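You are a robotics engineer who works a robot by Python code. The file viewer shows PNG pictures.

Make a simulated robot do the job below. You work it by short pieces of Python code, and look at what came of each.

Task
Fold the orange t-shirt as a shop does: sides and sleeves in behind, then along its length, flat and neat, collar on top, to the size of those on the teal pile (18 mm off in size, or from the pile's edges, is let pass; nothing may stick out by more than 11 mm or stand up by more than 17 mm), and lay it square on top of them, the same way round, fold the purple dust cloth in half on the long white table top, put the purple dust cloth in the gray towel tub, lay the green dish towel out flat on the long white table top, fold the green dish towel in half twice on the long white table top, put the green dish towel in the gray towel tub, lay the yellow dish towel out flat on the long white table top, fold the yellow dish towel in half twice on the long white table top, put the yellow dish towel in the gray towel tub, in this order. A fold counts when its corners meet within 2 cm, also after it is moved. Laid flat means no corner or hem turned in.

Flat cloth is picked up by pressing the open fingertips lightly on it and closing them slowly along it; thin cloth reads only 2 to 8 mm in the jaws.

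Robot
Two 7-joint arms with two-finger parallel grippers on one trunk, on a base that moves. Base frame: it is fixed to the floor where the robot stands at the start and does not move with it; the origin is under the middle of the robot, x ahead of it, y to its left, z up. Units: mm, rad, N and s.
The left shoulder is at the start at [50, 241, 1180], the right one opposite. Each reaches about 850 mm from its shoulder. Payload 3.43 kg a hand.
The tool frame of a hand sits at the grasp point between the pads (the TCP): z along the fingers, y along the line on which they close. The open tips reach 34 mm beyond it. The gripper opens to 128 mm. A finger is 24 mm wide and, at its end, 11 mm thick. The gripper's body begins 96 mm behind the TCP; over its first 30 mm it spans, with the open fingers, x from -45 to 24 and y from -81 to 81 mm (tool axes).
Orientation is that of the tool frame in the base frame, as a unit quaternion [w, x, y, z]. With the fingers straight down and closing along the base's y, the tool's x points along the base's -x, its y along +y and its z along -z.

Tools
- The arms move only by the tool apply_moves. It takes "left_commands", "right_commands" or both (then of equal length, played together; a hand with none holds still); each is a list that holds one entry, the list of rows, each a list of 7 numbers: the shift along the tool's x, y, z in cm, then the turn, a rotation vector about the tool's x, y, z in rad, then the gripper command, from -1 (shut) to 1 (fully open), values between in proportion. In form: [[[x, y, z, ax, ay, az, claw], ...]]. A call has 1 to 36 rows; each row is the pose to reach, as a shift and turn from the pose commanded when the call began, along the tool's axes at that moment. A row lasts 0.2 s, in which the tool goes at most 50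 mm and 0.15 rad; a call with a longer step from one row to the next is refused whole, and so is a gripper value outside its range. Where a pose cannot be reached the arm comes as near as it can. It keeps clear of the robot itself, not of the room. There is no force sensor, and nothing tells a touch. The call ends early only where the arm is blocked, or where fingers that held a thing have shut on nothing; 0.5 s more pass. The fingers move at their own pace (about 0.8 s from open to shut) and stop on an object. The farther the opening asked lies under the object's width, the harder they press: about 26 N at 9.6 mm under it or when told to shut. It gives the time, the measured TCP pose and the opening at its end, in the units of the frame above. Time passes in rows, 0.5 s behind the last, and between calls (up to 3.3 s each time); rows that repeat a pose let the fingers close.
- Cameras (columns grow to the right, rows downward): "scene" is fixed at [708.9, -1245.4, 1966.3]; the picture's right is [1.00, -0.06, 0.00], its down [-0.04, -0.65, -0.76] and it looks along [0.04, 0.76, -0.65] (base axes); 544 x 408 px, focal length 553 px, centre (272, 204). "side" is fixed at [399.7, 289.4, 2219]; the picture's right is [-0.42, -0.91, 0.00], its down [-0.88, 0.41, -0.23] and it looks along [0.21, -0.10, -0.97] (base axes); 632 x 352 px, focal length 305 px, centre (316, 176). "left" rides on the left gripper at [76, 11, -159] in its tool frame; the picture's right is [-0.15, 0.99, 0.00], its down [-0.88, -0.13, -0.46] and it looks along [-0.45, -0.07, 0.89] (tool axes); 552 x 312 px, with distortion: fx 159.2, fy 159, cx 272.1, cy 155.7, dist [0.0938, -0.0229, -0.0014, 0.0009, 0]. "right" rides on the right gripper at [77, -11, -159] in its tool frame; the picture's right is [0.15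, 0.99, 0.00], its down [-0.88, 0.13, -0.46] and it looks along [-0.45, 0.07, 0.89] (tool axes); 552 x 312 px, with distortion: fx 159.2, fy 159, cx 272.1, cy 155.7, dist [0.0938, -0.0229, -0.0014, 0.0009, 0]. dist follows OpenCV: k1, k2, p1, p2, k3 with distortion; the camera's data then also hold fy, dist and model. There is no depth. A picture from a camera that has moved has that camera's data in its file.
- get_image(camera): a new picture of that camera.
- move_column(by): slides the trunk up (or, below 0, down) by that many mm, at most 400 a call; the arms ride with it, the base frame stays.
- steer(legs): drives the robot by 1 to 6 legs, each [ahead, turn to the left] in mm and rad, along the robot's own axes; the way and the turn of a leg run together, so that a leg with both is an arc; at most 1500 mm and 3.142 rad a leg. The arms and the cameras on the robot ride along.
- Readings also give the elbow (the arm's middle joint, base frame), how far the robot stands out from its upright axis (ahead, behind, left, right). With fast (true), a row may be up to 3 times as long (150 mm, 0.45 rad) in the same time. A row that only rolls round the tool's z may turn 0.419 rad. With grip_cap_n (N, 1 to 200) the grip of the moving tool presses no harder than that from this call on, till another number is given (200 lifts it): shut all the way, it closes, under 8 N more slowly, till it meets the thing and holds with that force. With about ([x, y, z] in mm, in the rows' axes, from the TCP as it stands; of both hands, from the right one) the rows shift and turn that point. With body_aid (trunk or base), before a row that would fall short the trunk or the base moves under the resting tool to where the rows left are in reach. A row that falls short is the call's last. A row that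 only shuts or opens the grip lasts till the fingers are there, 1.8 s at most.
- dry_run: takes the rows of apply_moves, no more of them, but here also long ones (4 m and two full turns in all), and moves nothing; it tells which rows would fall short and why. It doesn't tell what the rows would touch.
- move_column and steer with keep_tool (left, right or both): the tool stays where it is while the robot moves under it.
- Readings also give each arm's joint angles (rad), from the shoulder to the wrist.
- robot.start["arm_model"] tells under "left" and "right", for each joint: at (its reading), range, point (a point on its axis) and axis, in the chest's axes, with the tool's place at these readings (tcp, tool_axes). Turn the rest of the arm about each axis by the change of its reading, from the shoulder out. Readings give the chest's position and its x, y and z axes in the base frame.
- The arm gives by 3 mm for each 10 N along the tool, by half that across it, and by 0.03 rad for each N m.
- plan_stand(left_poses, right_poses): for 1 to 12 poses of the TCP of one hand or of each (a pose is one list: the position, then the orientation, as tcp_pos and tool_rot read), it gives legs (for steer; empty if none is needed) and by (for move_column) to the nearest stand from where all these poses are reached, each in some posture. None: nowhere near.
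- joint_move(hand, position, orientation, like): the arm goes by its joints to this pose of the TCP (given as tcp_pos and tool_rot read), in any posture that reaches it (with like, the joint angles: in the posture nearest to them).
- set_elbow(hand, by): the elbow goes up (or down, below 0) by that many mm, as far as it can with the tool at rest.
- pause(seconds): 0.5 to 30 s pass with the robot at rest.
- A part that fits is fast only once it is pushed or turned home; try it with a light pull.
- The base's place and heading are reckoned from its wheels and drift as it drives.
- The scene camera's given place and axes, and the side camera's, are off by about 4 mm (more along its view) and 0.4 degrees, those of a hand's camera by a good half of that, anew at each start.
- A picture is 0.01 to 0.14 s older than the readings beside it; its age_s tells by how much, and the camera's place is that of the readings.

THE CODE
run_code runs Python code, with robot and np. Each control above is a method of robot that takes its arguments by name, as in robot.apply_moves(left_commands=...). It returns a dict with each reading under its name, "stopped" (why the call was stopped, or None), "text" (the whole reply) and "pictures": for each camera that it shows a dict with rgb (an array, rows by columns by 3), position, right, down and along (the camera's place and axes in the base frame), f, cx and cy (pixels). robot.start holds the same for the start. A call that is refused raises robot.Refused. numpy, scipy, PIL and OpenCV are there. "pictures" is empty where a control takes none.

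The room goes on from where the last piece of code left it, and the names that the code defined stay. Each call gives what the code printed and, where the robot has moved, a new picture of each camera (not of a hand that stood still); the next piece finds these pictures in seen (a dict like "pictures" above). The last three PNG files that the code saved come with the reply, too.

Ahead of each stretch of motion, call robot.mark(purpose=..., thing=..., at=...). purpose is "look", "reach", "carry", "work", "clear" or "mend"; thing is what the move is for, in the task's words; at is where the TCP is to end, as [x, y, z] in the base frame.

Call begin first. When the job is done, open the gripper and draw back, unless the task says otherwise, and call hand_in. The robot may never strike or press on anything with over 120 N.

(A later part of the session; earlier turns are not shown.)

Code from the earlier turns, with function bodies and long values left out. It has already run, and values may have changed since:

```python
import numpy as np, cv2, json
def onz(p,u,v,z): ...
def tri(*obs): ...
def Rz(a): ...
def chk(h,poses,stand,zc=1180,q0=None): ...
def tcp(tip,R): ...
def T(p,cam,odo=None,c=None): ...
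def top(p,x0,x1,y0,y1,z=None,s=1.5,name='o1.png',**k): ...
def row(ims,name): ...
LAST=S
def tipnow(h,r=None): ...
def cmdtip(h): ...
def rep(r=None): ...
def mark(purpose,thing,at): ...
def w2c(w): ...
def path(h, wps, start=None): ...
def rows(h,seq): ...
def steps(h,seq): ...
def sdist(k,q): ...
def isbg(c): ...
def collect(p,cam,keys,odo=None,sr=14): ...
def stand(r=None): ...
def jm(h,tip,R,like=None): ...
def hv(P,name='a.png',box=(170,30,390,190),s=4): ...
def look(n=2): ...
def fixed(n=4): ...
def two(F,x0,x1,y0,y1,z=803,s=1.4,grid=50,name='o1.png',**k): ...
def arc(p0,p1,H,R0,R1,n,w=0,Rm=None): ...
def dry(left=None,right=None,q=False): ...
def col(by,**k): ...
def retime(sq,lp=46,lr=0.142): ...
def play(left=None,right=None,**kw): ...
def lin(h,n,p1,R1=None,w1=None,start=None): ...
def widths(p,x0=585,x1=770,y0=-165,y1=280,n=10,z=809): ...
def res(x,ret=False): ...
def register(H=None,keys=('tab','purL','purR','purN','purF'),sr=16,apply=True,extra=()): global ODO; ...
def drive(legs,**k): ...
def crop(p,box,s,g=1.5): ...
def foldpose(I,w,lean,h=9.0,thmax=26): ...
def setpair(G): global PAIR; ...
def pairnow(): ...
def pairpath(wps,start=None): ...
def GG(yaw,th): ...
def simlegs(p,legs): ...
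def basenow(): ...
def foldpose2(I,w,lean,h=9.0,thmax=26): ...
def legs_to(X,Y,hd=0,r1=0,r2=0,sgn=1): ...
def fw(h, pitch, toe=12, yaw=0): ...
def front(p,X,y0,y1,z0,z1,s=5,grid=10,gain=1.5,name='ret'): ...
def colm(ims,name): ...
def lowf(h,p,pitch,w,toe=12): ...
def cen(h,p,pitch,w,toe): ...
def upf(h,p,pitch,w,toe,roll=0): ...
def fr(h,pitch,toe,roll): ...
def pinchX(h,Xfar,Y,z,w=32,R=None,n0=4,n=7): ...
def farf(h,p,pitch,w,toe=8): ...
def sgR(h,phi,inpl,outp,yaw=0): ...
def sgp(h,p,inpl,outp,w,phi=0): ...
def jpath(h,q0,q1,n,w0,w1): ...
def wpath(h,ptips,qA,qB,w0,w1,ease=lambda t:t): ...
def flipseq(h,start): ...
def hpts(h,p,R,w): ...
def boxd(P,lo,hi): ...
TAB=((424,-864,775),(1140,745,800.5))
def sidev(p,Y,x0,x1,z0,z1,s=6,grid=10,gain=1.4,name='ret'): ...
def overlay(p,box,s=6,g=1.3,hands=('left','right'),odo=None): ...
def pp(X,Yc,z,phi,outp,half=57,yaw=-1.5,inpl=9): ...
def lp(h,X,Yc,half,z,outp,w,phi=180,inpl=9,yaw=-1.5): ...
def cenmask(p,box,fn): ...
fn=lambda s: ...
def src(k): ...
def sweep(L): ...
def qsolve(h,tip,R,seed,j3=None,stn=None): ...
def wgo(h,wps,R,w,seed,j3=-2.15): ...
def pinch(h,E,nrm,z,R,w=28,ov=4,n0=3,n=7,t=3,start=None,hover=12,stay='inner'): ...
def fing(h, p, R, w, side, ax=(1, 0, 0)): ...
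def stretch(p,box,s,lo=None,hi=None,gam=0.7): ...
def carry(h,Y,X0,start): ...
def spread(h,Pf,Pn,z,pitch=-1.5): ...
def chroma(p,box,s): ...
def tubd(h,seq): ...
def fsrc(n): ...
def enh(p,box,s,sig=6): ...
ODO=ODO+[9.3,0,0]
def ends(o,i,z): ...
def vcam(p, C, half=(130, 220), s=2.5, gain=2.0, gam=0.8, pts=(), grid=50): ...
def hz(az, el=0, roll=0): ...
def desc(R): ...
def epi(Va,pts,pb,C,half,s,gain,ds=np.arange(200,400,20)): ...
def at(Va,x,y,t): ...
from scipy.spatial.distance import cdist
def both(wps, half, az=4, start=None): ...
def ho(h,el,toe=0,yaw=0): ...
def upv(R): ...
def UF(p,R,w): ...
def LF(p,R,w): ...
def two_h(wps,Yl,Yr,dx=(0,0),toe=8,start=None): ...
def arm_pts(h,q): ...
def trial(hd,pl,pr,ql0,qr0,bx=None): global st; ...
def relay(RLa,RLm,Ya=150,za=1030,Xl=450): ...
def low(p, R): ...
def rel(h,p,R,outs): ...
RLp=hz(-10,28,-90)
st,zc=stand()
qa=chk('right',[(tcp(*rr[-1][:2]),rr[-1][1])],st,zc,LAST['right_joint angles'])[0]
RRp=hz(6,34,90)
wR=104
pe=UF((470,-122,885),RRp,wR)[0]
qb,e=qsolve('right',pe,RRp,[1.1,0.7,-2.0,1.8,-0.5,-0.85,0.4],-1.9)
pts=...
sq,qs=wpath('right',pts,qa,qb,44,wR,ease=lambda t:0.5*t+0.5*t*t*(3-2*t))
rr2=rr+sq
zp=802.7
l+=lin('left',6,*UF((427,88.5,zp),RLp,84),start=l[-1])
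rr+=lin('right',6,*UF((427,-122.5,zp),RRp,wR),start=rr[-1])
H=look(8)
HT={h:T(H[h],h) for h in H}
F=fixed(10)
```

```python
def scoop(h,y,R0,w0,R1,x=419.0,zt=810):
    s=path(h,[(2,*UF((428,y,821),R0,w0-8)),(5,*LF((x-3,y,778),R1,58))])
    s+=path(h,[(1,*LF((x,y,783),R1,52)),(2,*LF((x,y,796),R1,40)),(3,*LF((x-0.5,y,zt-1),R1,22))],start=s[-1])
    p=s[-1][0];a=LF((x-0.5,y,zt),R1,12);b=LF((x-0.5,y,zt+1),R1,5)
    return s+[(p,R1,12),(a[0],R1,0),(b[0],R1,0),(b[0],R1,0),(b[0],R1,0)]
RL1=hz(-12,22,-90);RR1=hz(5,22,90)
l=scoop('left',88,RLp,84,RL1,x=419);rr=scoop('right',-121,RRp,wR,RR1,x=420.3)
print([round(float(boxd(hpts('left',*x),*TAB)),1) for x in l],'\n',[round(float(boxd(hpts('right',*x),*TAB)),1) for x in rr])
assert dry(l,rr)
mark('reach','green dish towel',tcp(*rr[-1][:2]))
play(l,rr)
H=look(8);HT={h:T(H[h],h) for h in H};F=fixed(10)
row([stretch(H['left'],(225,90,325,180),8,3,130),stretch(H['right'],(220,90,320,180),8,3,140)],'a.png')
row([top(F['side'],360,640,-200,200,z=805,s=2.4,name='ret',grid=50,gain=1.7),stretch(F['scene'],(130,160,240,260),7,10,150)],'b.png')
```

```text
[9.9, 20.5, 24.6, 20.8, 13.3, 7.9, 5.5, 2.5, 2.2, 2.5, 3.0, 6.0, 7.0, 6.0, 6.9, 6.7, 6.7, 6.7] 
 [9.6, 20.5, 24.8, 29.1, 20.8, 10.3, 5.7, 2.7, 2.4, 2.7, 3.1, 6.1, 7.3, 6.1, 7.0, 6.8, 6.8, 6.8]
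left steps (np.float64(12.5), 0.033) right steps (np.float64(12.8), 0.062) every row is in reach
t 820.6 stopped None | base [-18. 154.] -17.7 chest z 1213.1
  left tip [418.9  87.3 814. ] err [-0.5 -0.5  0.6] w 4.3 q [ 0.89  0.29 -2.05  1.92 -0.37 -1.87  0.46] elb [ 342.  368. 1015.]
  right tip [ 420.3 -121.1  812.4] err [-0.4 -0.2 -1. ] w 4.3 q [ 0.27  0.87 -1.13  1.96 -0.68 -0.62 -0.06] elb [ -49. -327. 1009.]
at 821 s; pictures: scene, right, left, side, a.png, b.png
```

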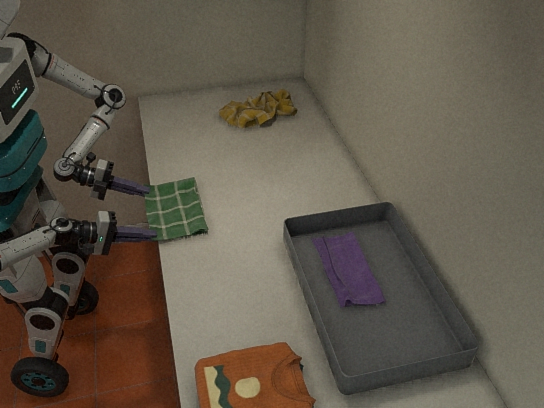

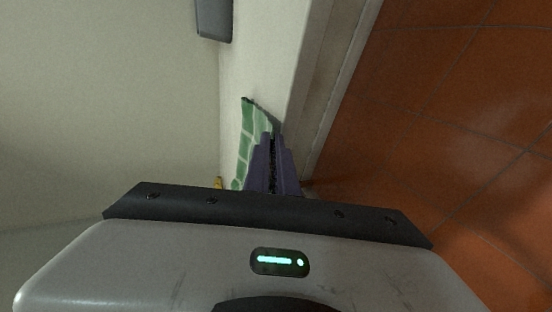

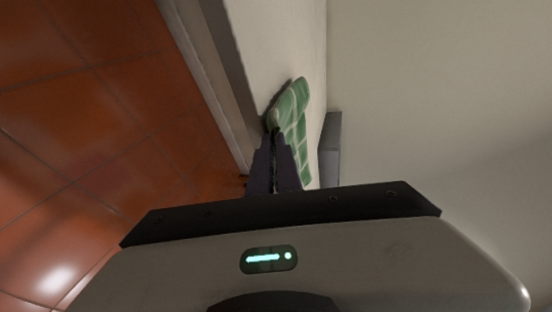

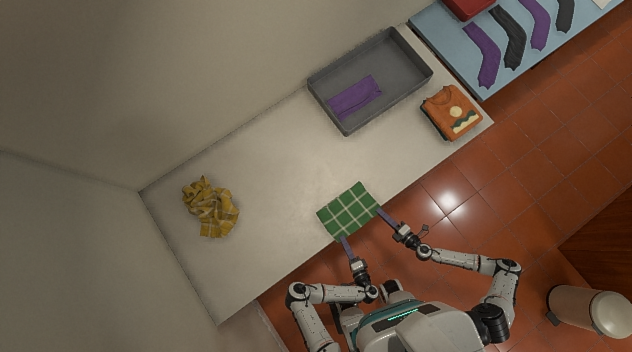

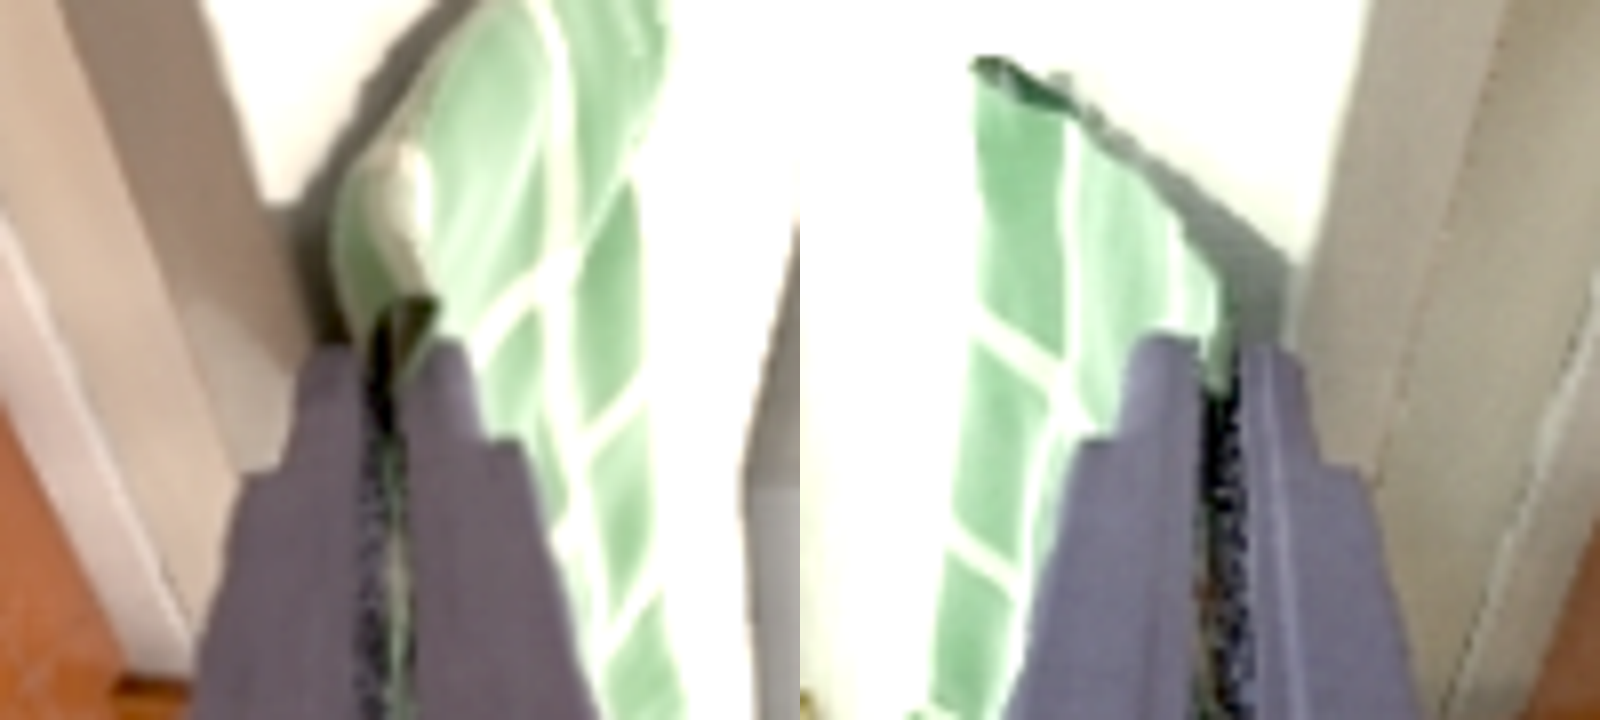

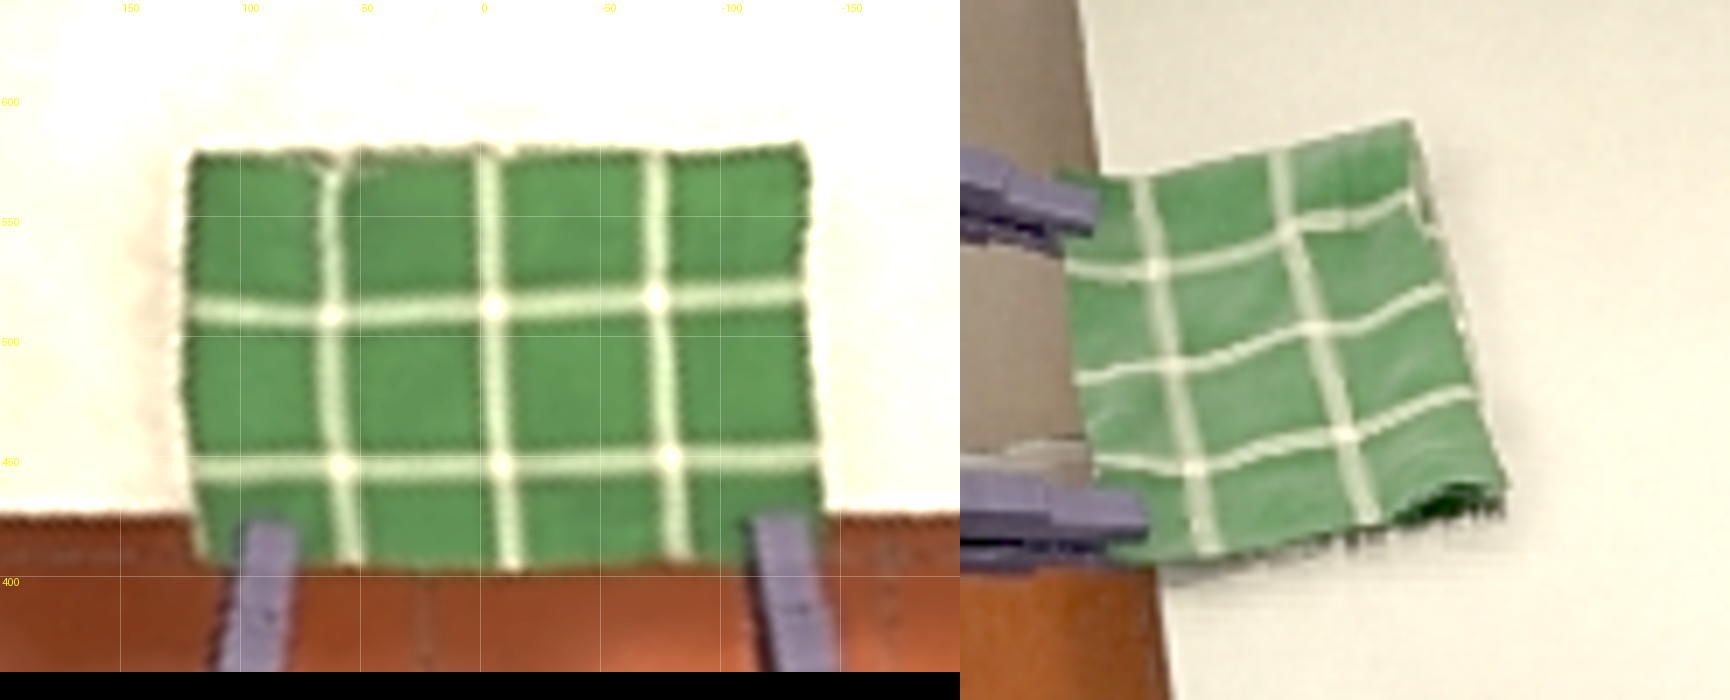

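```python
for nm,(u,v) in dict(wood1=(560,246),wood2=(631,205),wood3=(590,290),bin=(548,310),bench=(483,100),bench2=(631,5)).items():
    print(nm,[onz(F['side'],u,v,z)[:2].round().tolist() for z in(0,400,800)])
Lg=legs_to(243,-585,0,r1=0,r2=110);print(np.round(Lg,2));sw=sweep(Lg);print(sw)
print([(round(x+560*np.cos(np.radians(h))),round(y+560*np.sin(np.radians(h)))) for x,y,h in sw])
b=basenow();print(b)
def inb(a,s,z): return np.r_[b[:2]+Rz(b[2])[:2,:2]@[a,s],z]
hd=np.degrees(b[2])
l=path('left',[(4,(455,87,900),hz(-12,27,-90),0),(4,(520,85,1000),hz(-17,36,-90),0),(4,inb(570,104.5,1100),hz(hd-8,42,-90),0)])
rr=path('right',[(4,(456,-121.5,900),hz(4,27,90),0),(4,(497,-122.5,1000),hz(-2,36,90),0),(4,inb(570,-104.5,1100),hz(hd+8,42,90),0)])
print([round(np.linalg.norm(a[0]-b_[0]),1) for a,b_ in zip(l,rr)]);print(dry(l,rr))
```

```text
wood1 [[-543.0, -1208.0], [-365.0, -952.0], [-187.0, -696.0]]
wood2 [[-636.0, -1845.0], [-441.0, -1474.0], [-246.0, -1103.0]]
wood3 [[-871.0, -1161.0], [-634.0, -914.0], [-396.0, -666.0]]
bin [[-795.0, -834.0], [-572.0, -645.0], [-348.0, -457.0]]
bench [[613.0, -1534.0], [582.0, -1219.0], [552.0, -904.0]]
bench2 [[538.0, -3184.0], [522.0, -2572.0], [505.0, -1960.0]]
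[[  0.    -1.03]
 [672.06   0.  ]
 [147.44   1.34]]
[(-18, 154, -28), (-18, 154, -37), (-18, 154, -47), (-18, 154, -57), (-18, 154, -67), (-18, 154, -77), (8, 45, -77), (34, -64, -77), (59, -173, -77), (85, -282, -77), (110, -391, -77), (136, -500, -77), (144, -523, -64), (157, -544, -51), (175, -561, -38), (195, -574, -26), (219, -582, -13), (243, -585, 0)]
[(476, -109), (429, -183), (364, -256), (287, -316), (201, -361), (108, -392), (134, -501), (160, -610), (185, -719), (211, -828), (236, -937), (262, -1046), (389, -1026), (509, -979), (616, -906), (698, -819), (765, -708), (803, -585)]
[-17.571 154.184  -0.309]
[np.float64(208.7), np.float64(208.7), np.float64(208.6), np.float64(208.5), np.float64(208.4), np.float64(208.4), np.float64(208.4), np.float64(208.8), np.float64(208.9), np.float64(208.8), np.float64(208.9), np.float64(209.0)]
left steps (np.float64(36.2), 0.061) right steps (np.float64(33.8), 0.056) every row is in reach
True
at 821 s; pictures: scene, side
```

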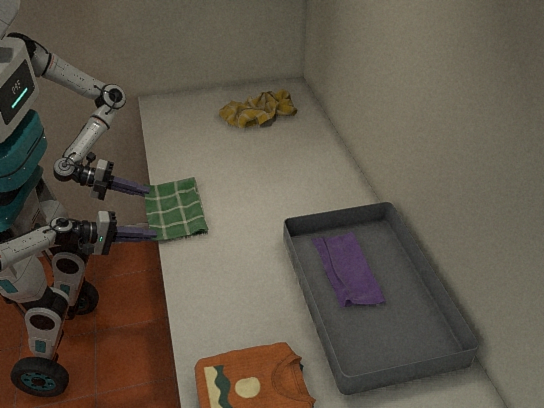

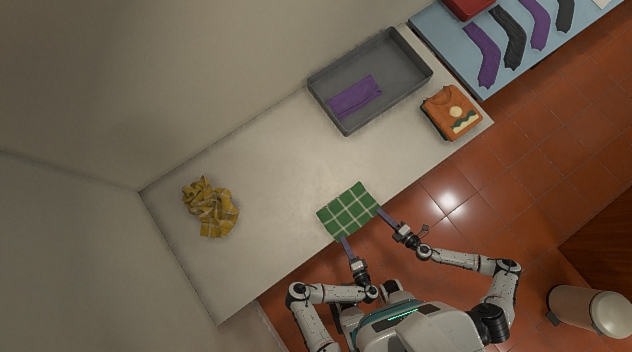

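```python
Lg=legs_to(234,-585,0,r1=0,r2=114);print(np.round(Lg,2),sweep(Lg)[10:])
mark('carry','green dish towel',(937,-585,843))
play(l,rr,show=False)
drive(Lg)
H=look(8);HT={h:T(H[h],h) for h in H};F=fixed(10)
row([overlay(F['side'],(300,20,460,180),5),overlay(F['scene'],(150,120,400,330),3.8)],'a.png')
```

```text
[[  0.    -1.05]
 [664.19   0.  ]
 [154.84   1.36]] [(99, -387, -78), (123, -495, -78), (131, -519, -65), (144, -541, -52), (162, -560, -39), (184, -574, -26), (208, -582, -13), (234, -585, 0)]
t 834.0 stopped None | base [ 222. -589.] -1.3 chest z 1212.1
  left tip [ 791.5 -497.6 1099.8] err [0. 0. 0.] w 4.3 q [ 1.54  0.66 -1.31  2.07  0.88 -1.52 -0.36] elb [ 536. -179. 1210.]
  right tip [ 785.6 -706.  1099.5] err [0. 0. 0.] w 4.3 q [ 1.3   0.59 -1.02  2.08  0.76 -1.67 -0.52] elb [ 521. -992. 1150.]
at 834 s; pictures: scene, right, left, side, a.png
```

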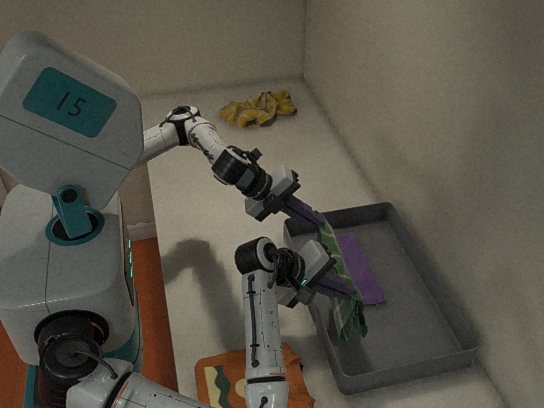

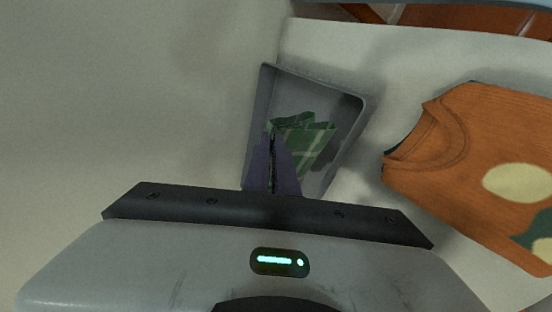

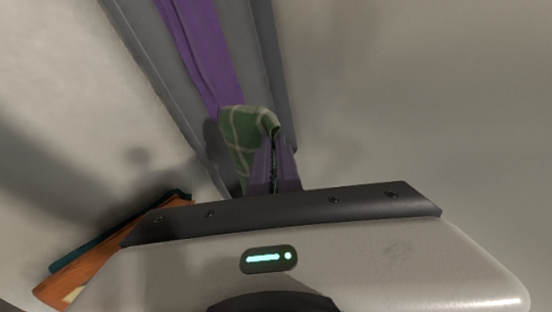

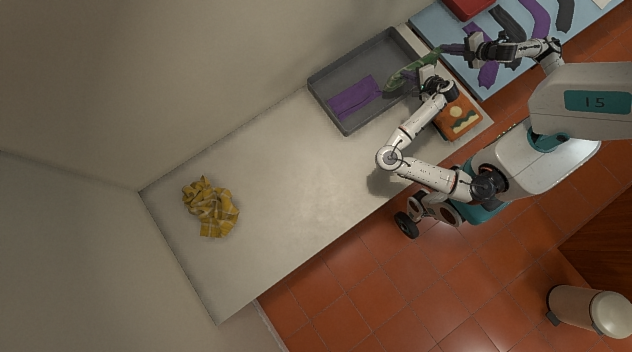

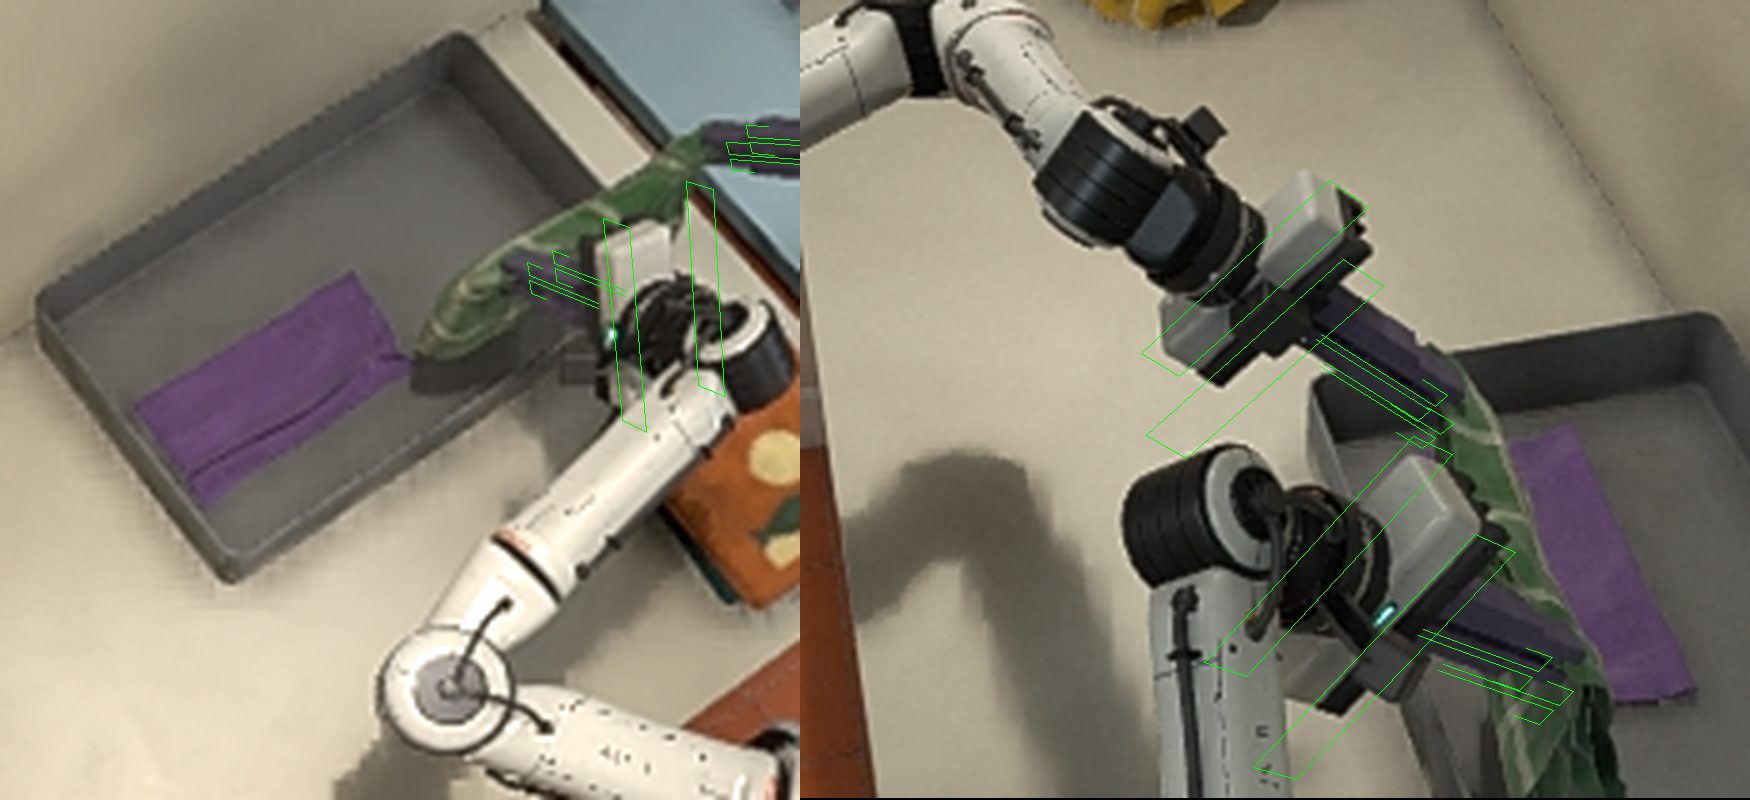

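```python
hits=[]
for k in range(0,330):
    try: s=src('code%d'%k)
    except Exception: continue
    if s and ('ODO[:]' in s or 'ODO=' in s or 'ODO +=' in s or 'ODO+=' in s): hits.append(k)
print(hits,ODO)
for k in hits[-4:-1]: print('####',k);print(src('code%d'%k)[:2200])
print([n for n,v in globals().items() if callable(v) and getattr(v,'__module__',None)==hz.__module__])
```

```text
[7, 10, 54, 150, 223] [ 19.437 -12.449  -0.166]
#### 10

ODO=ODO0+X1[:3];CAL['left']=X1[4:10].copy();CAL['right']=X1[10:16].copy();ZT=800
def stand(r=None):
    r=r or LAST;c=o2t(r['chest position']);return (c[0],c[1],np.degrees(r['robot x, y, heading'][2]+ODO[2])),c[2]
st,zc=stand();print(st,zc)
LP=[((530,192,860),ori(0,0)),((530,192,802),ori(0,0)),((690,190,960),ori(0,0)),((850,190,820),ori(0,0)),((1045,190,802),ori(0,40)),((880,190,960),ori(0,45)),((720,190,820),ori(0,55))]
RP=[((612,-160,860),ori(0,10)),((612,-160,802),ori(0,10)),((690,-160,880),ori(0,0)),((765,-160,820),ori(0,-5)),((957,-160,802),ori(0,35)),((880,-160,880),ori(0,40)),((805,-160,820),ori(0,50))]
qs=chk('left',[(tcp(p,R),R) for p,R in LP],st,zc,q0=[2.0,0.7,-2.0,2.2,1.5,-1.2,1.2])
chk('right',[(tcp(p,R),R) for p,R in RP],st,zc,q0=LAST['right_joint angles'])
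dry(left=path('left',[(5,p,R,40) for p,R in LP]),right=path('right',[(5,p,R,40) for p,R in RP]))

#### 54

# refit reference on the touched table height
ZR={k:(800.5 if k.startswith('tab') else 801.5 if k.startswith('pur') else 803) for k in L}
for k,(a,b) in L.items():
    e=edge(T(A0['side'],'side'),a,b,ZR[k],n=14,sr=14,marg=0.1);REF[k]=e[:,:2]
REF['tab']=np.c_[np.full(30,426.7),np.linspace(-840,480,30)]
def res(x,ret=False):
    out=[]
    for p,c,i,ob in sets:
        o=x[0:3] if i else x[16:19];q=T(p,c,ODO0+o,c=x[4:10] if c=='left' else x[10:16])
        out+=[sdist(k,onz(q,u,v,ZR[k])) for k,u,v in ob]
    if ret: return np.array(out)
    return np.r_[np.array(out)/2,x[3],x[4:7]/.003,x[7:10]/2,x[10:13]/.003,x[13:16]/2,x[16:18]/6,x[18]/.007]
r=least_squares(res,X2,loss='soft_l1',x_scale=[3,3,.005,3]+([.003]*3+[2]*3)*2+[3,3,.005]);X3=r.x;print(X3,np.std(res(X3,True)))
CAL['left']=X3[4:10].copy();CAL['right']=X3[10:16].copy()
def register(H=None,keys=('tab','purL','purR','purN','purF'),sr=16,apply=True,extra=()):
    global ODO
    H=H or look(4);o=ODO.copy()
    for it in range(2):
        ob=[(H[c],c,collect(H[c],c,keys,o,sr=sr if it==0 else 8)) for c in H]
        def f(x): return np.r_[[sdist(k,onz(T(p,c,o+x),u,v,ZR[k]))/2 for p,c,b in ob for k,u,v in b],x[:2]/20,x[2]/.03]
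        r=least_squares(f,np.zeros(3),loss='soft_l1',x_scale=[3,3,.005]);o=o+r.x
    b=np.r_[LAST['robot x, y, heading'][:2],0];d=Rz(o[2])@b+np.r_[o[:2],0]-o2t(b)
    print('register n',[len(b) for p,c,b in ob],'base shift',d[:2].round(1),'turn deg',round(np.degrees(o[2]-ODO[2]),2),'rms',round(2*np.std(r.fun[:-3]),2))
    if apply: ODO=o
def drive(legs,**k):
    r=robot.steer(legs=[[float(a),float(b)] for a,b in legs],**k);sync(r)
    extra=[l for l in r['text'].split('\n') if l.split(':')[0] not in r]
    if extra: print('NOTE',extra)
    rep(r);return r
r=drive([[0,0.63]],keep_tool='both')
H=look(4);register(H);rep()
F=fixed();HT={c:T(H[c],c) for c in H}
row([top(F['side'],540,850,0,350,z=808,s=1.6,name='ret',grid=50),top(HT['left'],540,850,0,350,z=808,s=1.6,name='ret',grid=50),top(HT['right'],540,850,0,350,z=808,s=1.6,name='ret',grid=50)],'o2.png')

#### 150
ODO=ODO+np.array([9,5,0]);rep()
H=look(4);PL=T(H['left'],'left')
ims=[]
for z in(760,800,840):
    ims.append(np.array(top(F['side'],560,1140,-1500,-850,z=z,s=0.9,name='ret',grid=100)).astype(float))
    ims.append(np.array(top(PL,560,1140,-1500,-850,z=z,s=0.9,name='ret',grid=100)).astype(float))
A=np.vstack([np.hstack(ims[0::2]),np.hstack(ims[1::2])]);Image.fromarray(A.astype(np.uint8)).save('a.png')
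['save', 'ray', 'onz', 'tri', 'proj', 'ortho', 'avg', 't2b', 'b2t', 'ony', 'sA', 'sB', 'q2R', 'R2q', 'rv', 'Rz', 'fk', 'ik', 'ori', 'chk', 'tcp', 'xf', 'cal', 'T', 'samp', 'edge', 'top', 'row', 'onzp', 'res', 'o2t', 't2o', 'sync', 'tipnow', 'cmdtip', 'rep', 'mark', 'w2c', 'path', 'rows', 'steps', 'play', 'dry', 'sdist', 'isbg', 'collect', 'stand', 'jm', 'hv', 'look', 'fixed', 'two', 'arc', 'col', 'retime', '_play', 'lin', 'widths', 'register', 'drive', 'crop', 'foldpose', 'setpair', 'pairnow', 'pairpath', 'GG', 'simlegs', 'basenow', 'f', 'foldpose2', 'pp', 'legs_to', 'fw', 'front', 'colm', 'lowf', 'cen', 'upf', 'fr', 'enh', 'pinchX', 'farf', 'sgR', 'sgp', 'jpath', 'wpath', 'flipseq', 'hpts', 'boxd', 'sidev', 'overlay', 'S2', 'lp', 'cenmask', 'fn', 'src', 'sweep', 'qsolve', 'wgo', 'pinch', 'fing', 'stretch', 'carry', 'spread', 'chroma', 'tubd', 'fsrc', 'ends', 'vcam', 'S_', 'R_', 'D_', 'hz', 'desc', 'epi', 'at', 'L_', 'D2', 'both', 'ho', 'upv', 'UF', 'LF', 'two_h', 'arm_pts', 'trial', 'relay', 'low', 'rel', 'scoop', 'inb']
at 834 s; pictures: none, as the robot has not moved
```

```python
row([top(p,760,1150,-790,-480,z=880,s=2,name='ret',grid=20,gain=2.2) for p in(F['side'],F['scene'],HT['right'])],'a.png')
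row([top(p,780,1130,-560,-200,z=808,s=1.8,name='ret',grid=20,gain=2.2) for p in(F['side'],F['scene'],HT['left'])],'b.png')
```

```text
at 834 s; pictures: a.png, b.png
```

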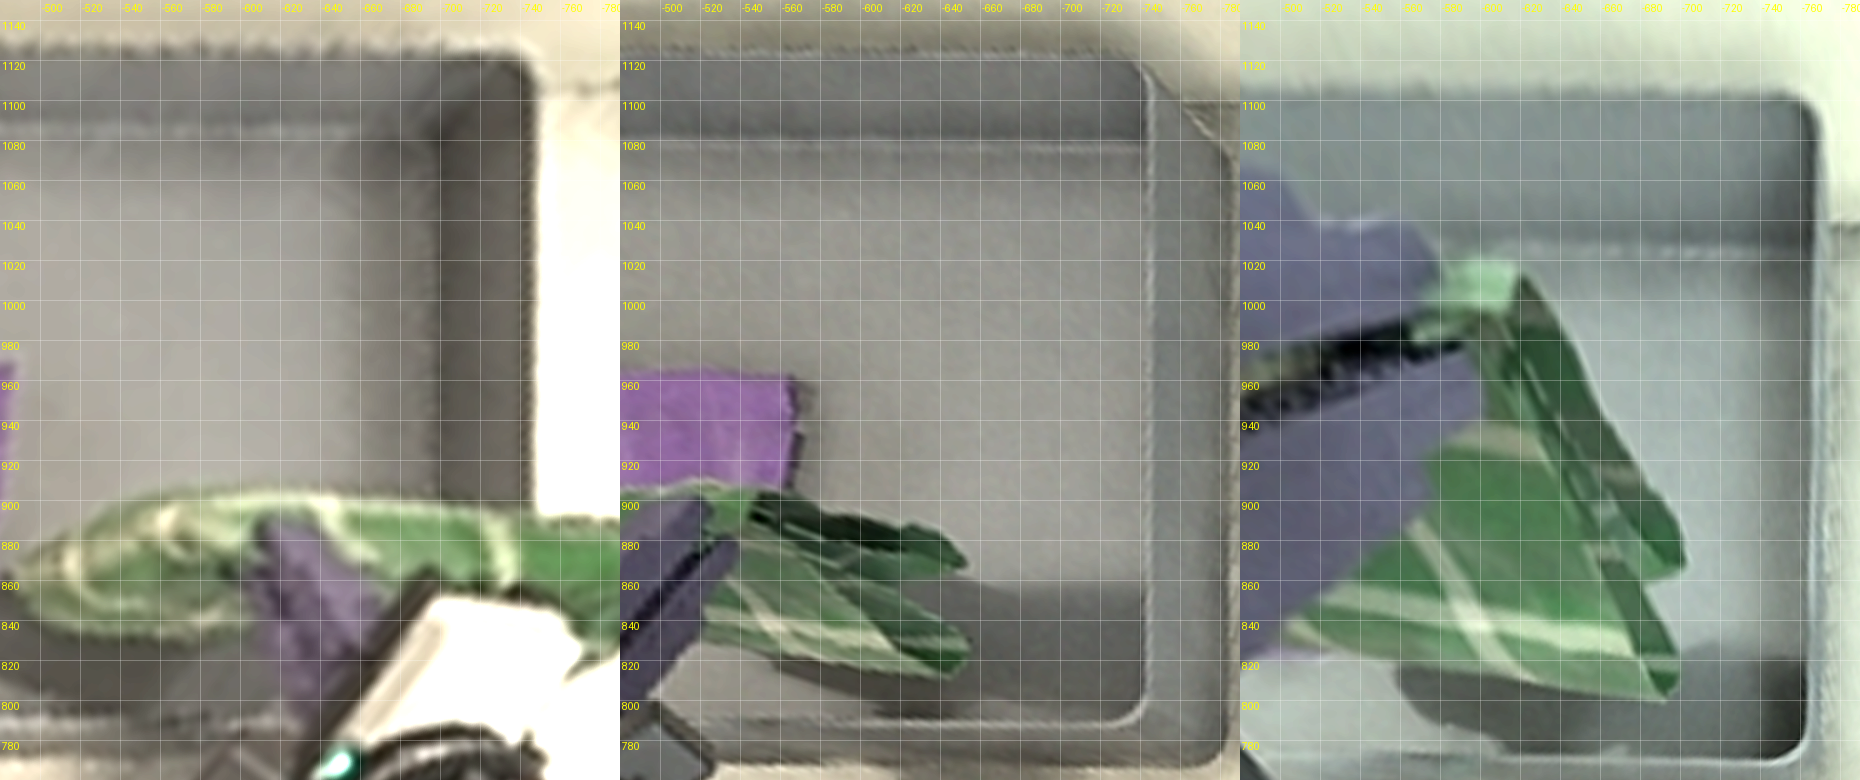

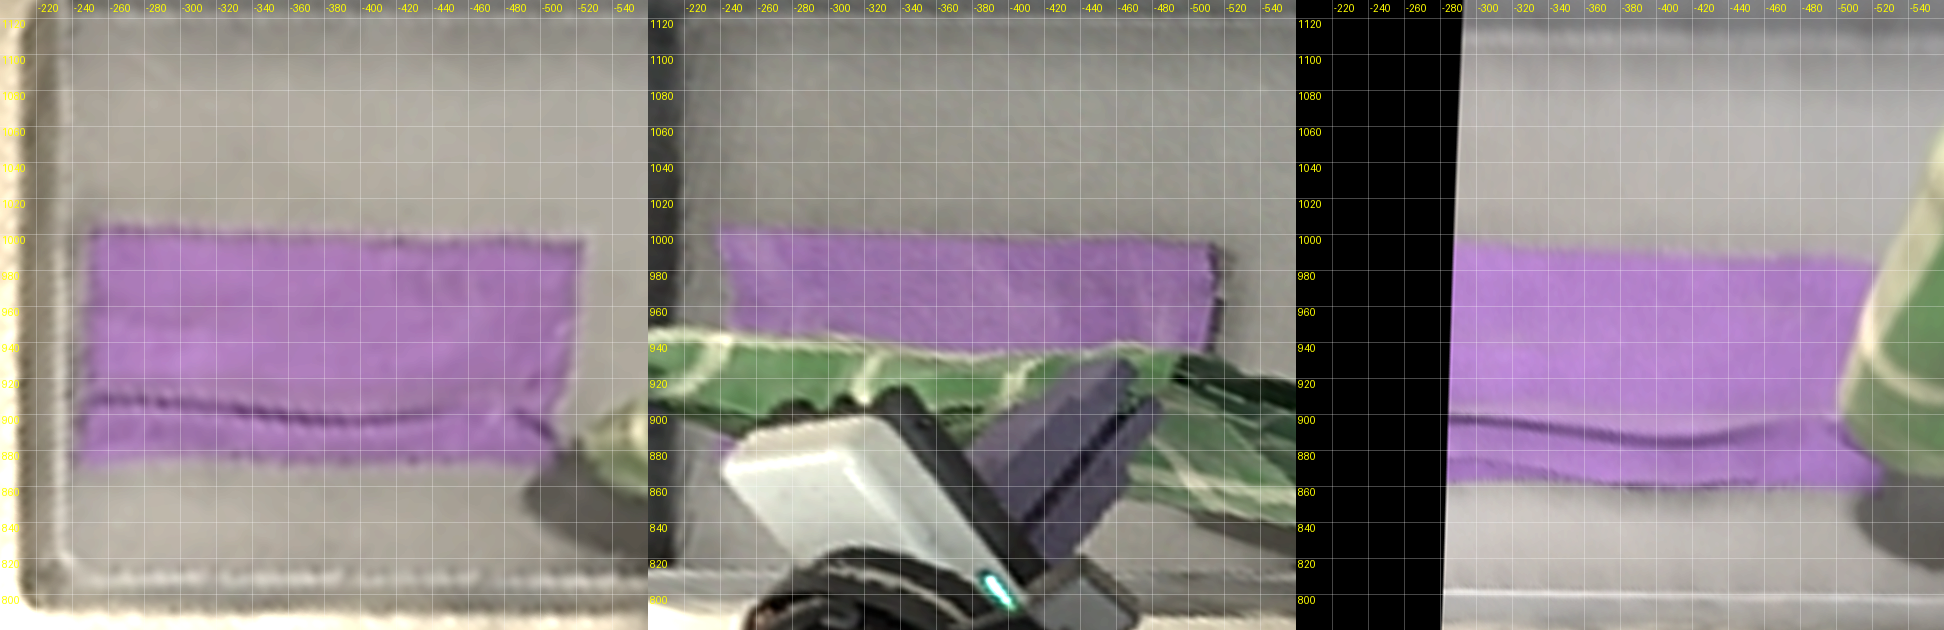

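```python
def nudge(C,d,th):
    global ODO
    C=np.array(C,float);o=Rz(th)[:2,:2]@(ODO[:2]-C)+C+np.array(d,float);ODO=np.r_[o,ODO[2]+th]
nudge((900,-590),(14,20),0.017);rep()
HT={h:T(H[h],h) for h in H}
row([overlay(F['side'],(370,25,470,105),8),overlay(F['scene'],(240,160,380,350),4)],'a.png')
C=(810,-690,1010)
V={k:vcam(p,C,half=(110,120),s=3.2,gain=g) for k,p,g in(('right',HT['right'],2.2),('scene',F['scene'],2.6))}
V['left']=vcam(HT['left'],(810,-450,1010),half=(100,120),s=2.6,gain=2.2)
row([V[k][0] for k in V],'b.png')
```

```text
t 834.0 stopped None | base [ 236. -580.] -0.3 chest z 1212.1
  left tip [ 803.9 -479.4 1099.8] err [0. 0. 0.] w 4.3 q [ 1.54  0.66 -1.31  2.07  0.88 -1.52 -0.36] elb [ 543. -166. 1210.]
  right tip [ 801.6 -687.9 1099.5] err [0. 0. 0.] w 4.3 q [ 1.3   0.59 -1.02  2.08  0.76 -1.67 -0.52] elb [ 542. -978. 1150.]
at 834 s; pictures: a.png, b.png
```

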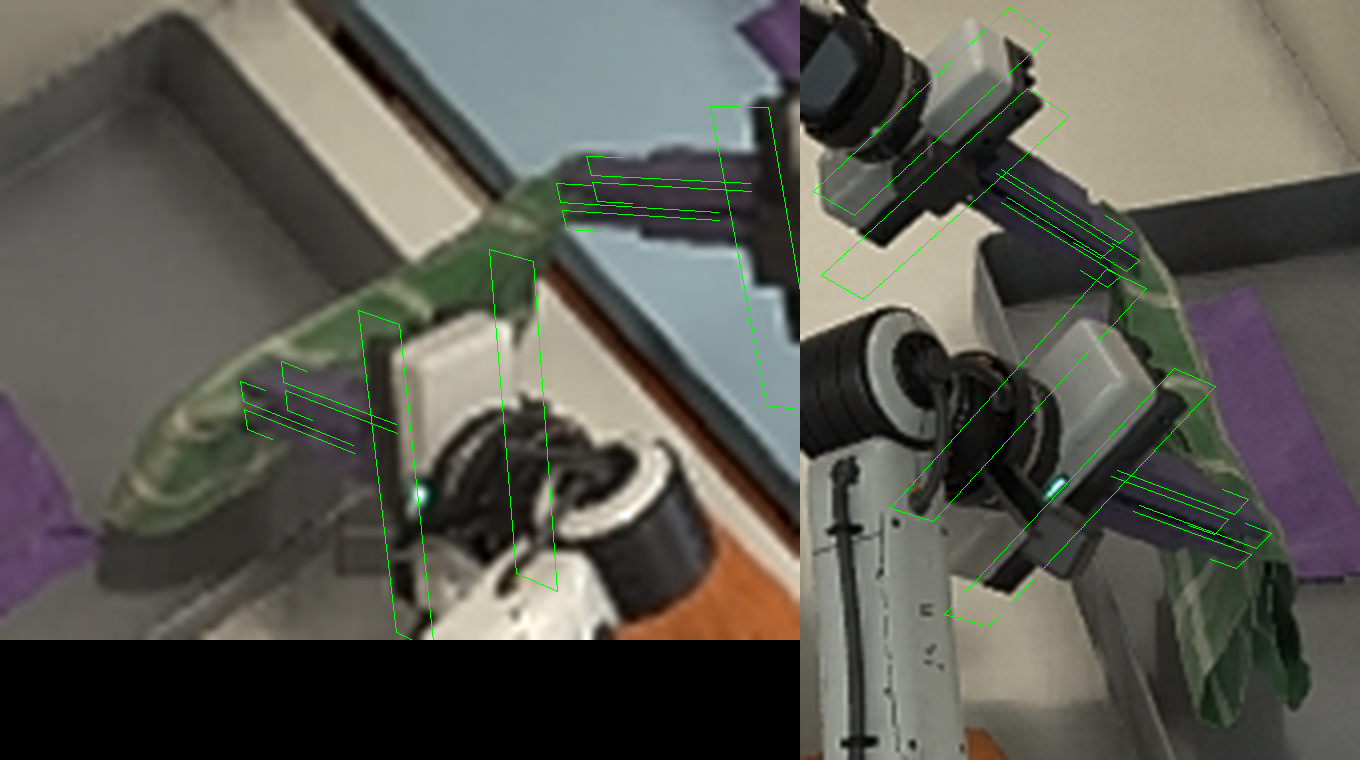

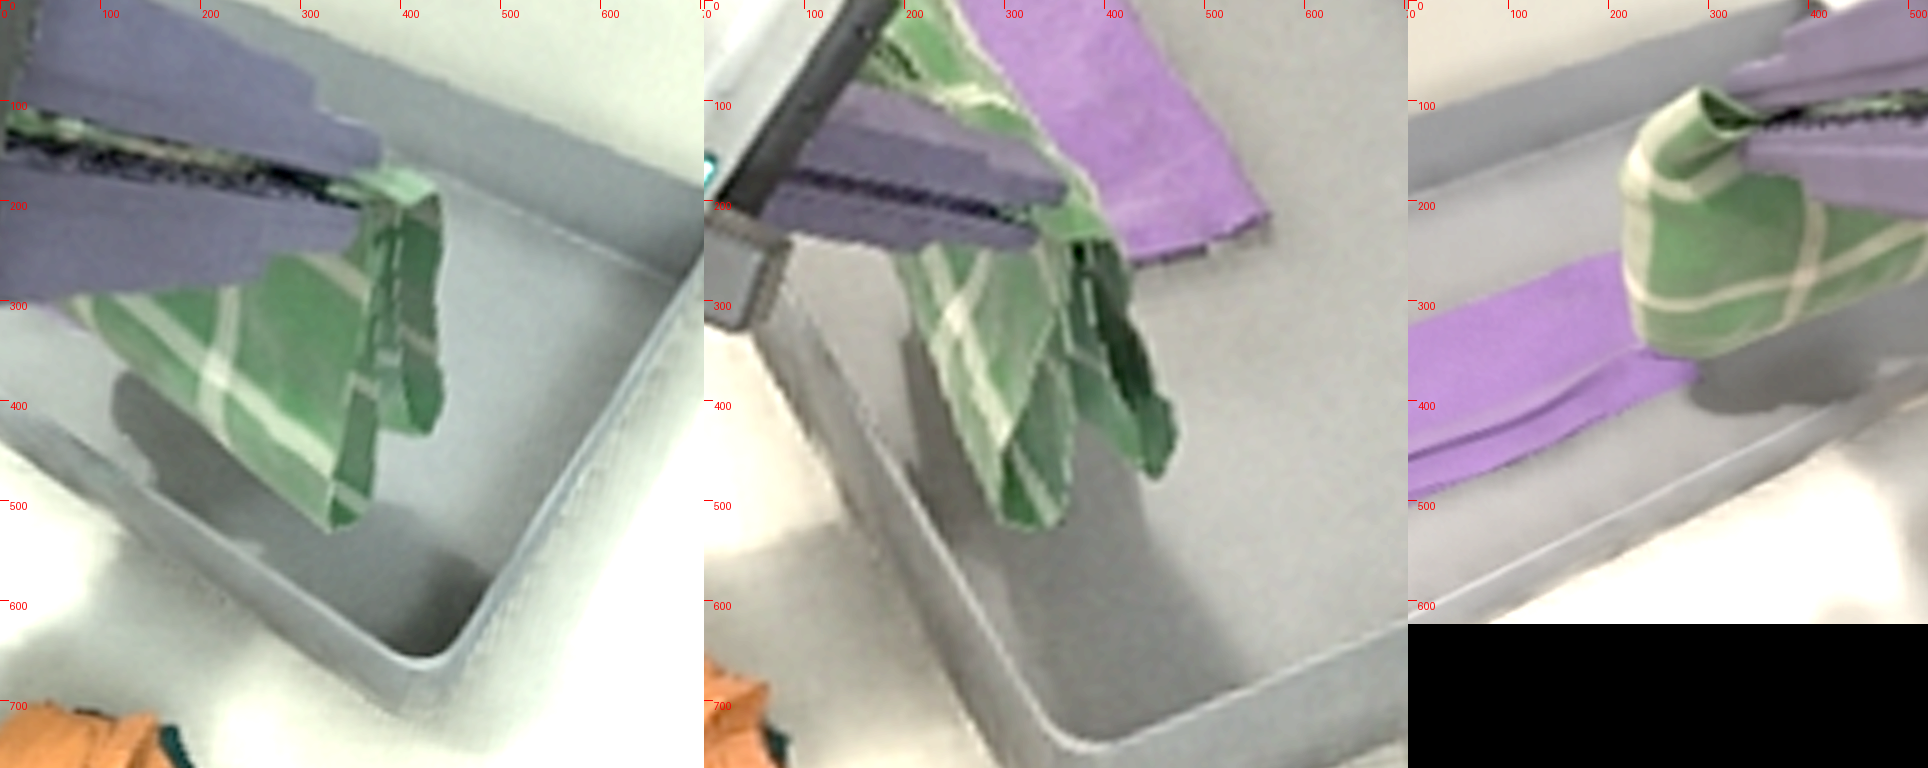

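```python
for nm,a,b_ in(('lower',(345,527),(330,528)),('top',(425,432),(455,478))):
    p,e=tri(V['right'][1](*a),V['scene'][1](*b_));print(nm,p.round(),e,(p-cmdtip('right')[0]).round())
Yl,Yr=-497,-706
def tubpath(wps,toe=10): return two_h(wps,Yl,Yr,toe=toe)
S=tubpath([(7,1040,1075,34),(3,1086,1010,30),(2,1088,975,32),(4,1030,915,44),(4,960,855,56),(3,922,828,61)],toe=12)
for h in S: print(h,tubd(h,S[h]),round(max(hpts(h,*x)[:,0].max() for x in S[h])))
st,zc=stand()
for h in S: _=chk(h,[(tcp(*x[:2]),x[1]) for x in (S[h][9],S[h][11],S[h][-1])],st,zc,LAST[h+'_joint angles'])
dry(S['left'],S['right'])
```

```text
lower [ 796. -697.  948.] [2.5, 2.5] [  -5.   -9. -152.]
top [ 841. -702.  955.] [0.8, 0.8] [  39.  -14. -145.]
left [210, 212, 219, 227, 220, 215, 198, 176, 147, 122, 104, 87, 74, 70, 74, 78, 85, 68, 53, 40, 30, 24, 21] 1096
right [210, 210, 206, 202, 197, 192, 185, 170, 144, 120, 102, 85, 70, 56, 42, 28, 15, 10, 7, 7, 7, 3, 0] 1096
left [1057. -491. 1027.] err 0.1 0.0 q [ 1.4   0.16 -1.4   0.7   0.81 -0.57 -0.93] elb [ 590. -311. 1162.]
left [1060. -491.  993.] err 0.0 0.0 q [ 1.36  0.09 -1.41  0.56  0.88 -0.52 -1.03] elb [ 590. -331. 1152.]
left [ 906. -494.  858.] err 0.0 0.0 q [ 1.24  0.28 -1.48  1.06  0.97 -1.01 -0.87] elb [ 573. -273. 1115.]
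right [1057. -712. 1027.] err 0.1 0.0 q [ 1.29  0.21 -1.11  0.75  0.73 -0.63 -1.15] elb [ 579. -870. 1137.]
right [1060. -712.  993.] err 0.0 0.0 q [ 1.28  0.16 -1.12  0.62  0.79 -0.57 -1.22] elb [ 580. -853. 1131.]
right [ 906. -709.  858.] err 0.0 0.0 q [ 1.09  0.34 -1.19  1.11  0.83 -1.1  -1.03] elb [ 550. -908. 1082.]
left steps (np.float64(45.2), 0.061) right steps (np.float64(45.7), 0.061) every row is in reach
at 834 s; pictures: scene, side
```

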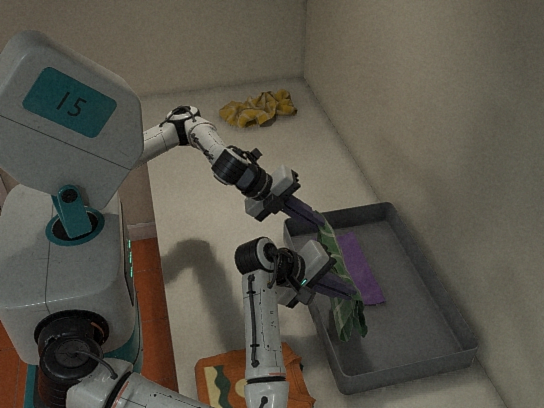

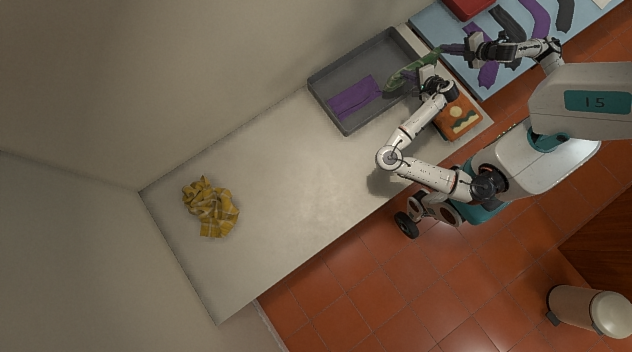

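```python
Yl,Yr=-492,-701
def tubpath(wps,toeL=8,toeR=3,start=None):
    return {h:path(h,[(n,(X,Y,z),ho(h,el,toe),0) for n,X,z,el in wps],start=start[h] if start else None) for h,Y,toe in(('left',Yl,toeL),('right',Yr,toeR))}
S=tubpath([(7,1035,1062,38),(3,1058,1000,36),(3,1082,962,35)],toeL=10,toeR=8)
S2_=tubpath([(3,1035,922,42),(3,985,878,51),(3,945,842,58),(2,921,828,61)],start={h:S[h][-1] for h in S})
for h in S: print(h,tubd(h,S[h]+S2_[h]))
assert dry(S['left']+S2_['left'],S['right']+S2_['right'])
play(S['left'],S['right'])
H=look(6);HT={h:T(H[h],h) for h in H};F=fixed(8)
row([vcam(F['scene'],(1060,-640,870),half=(130,130),s=3,gain=2.6)[0],vcam(HT['right'],(1070,-700,860),half=(100,130),s=3,gain=2.6)[0],vcam(HT['left'],(1070,-460,860),half=(90,130),s=3,gain=2.6)[0]],'a.png')
```

```text
left [210, 211, 218, 227, 219, 206, 188, 169, 144, 122, 102, 85, 77, 75, 75, 79, 86, 75, 61, 48, 37, 29, 24, 21]
right [209, 208, 204, 198, 190, 182, 173, 156, 132, 111, 95, 80, 74, 67, 52, 37, 25, 17, 17, 16, 16, 16, 14, 14]
left steps (np.float64(46.6), 0.055) right steps (np.float64(47.1), 0.062) every row is in reach
t 837.7 stopped None | base [ 236. -580.] -0.2 chest z 1212.5
  left tip [1082.  -491.7  962.1] err [0.  0.3 0.1] w 4.3 q [ 1.35  0.07 -1.35  0.54  0.86 -0.59 -1.04] elb [ 589. -337. 1149.]
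  right tip [1082.4 -701.6  961.7] err [ 0.4 -0.6 -0.3] w 4.3 q [ 1.27  0.1  -1.08  0.59  0.66 -0.65 -1.12] elb [ 582. -836. 1130.]
at 838 s; pictures: scene, right, left, side, a.png
```

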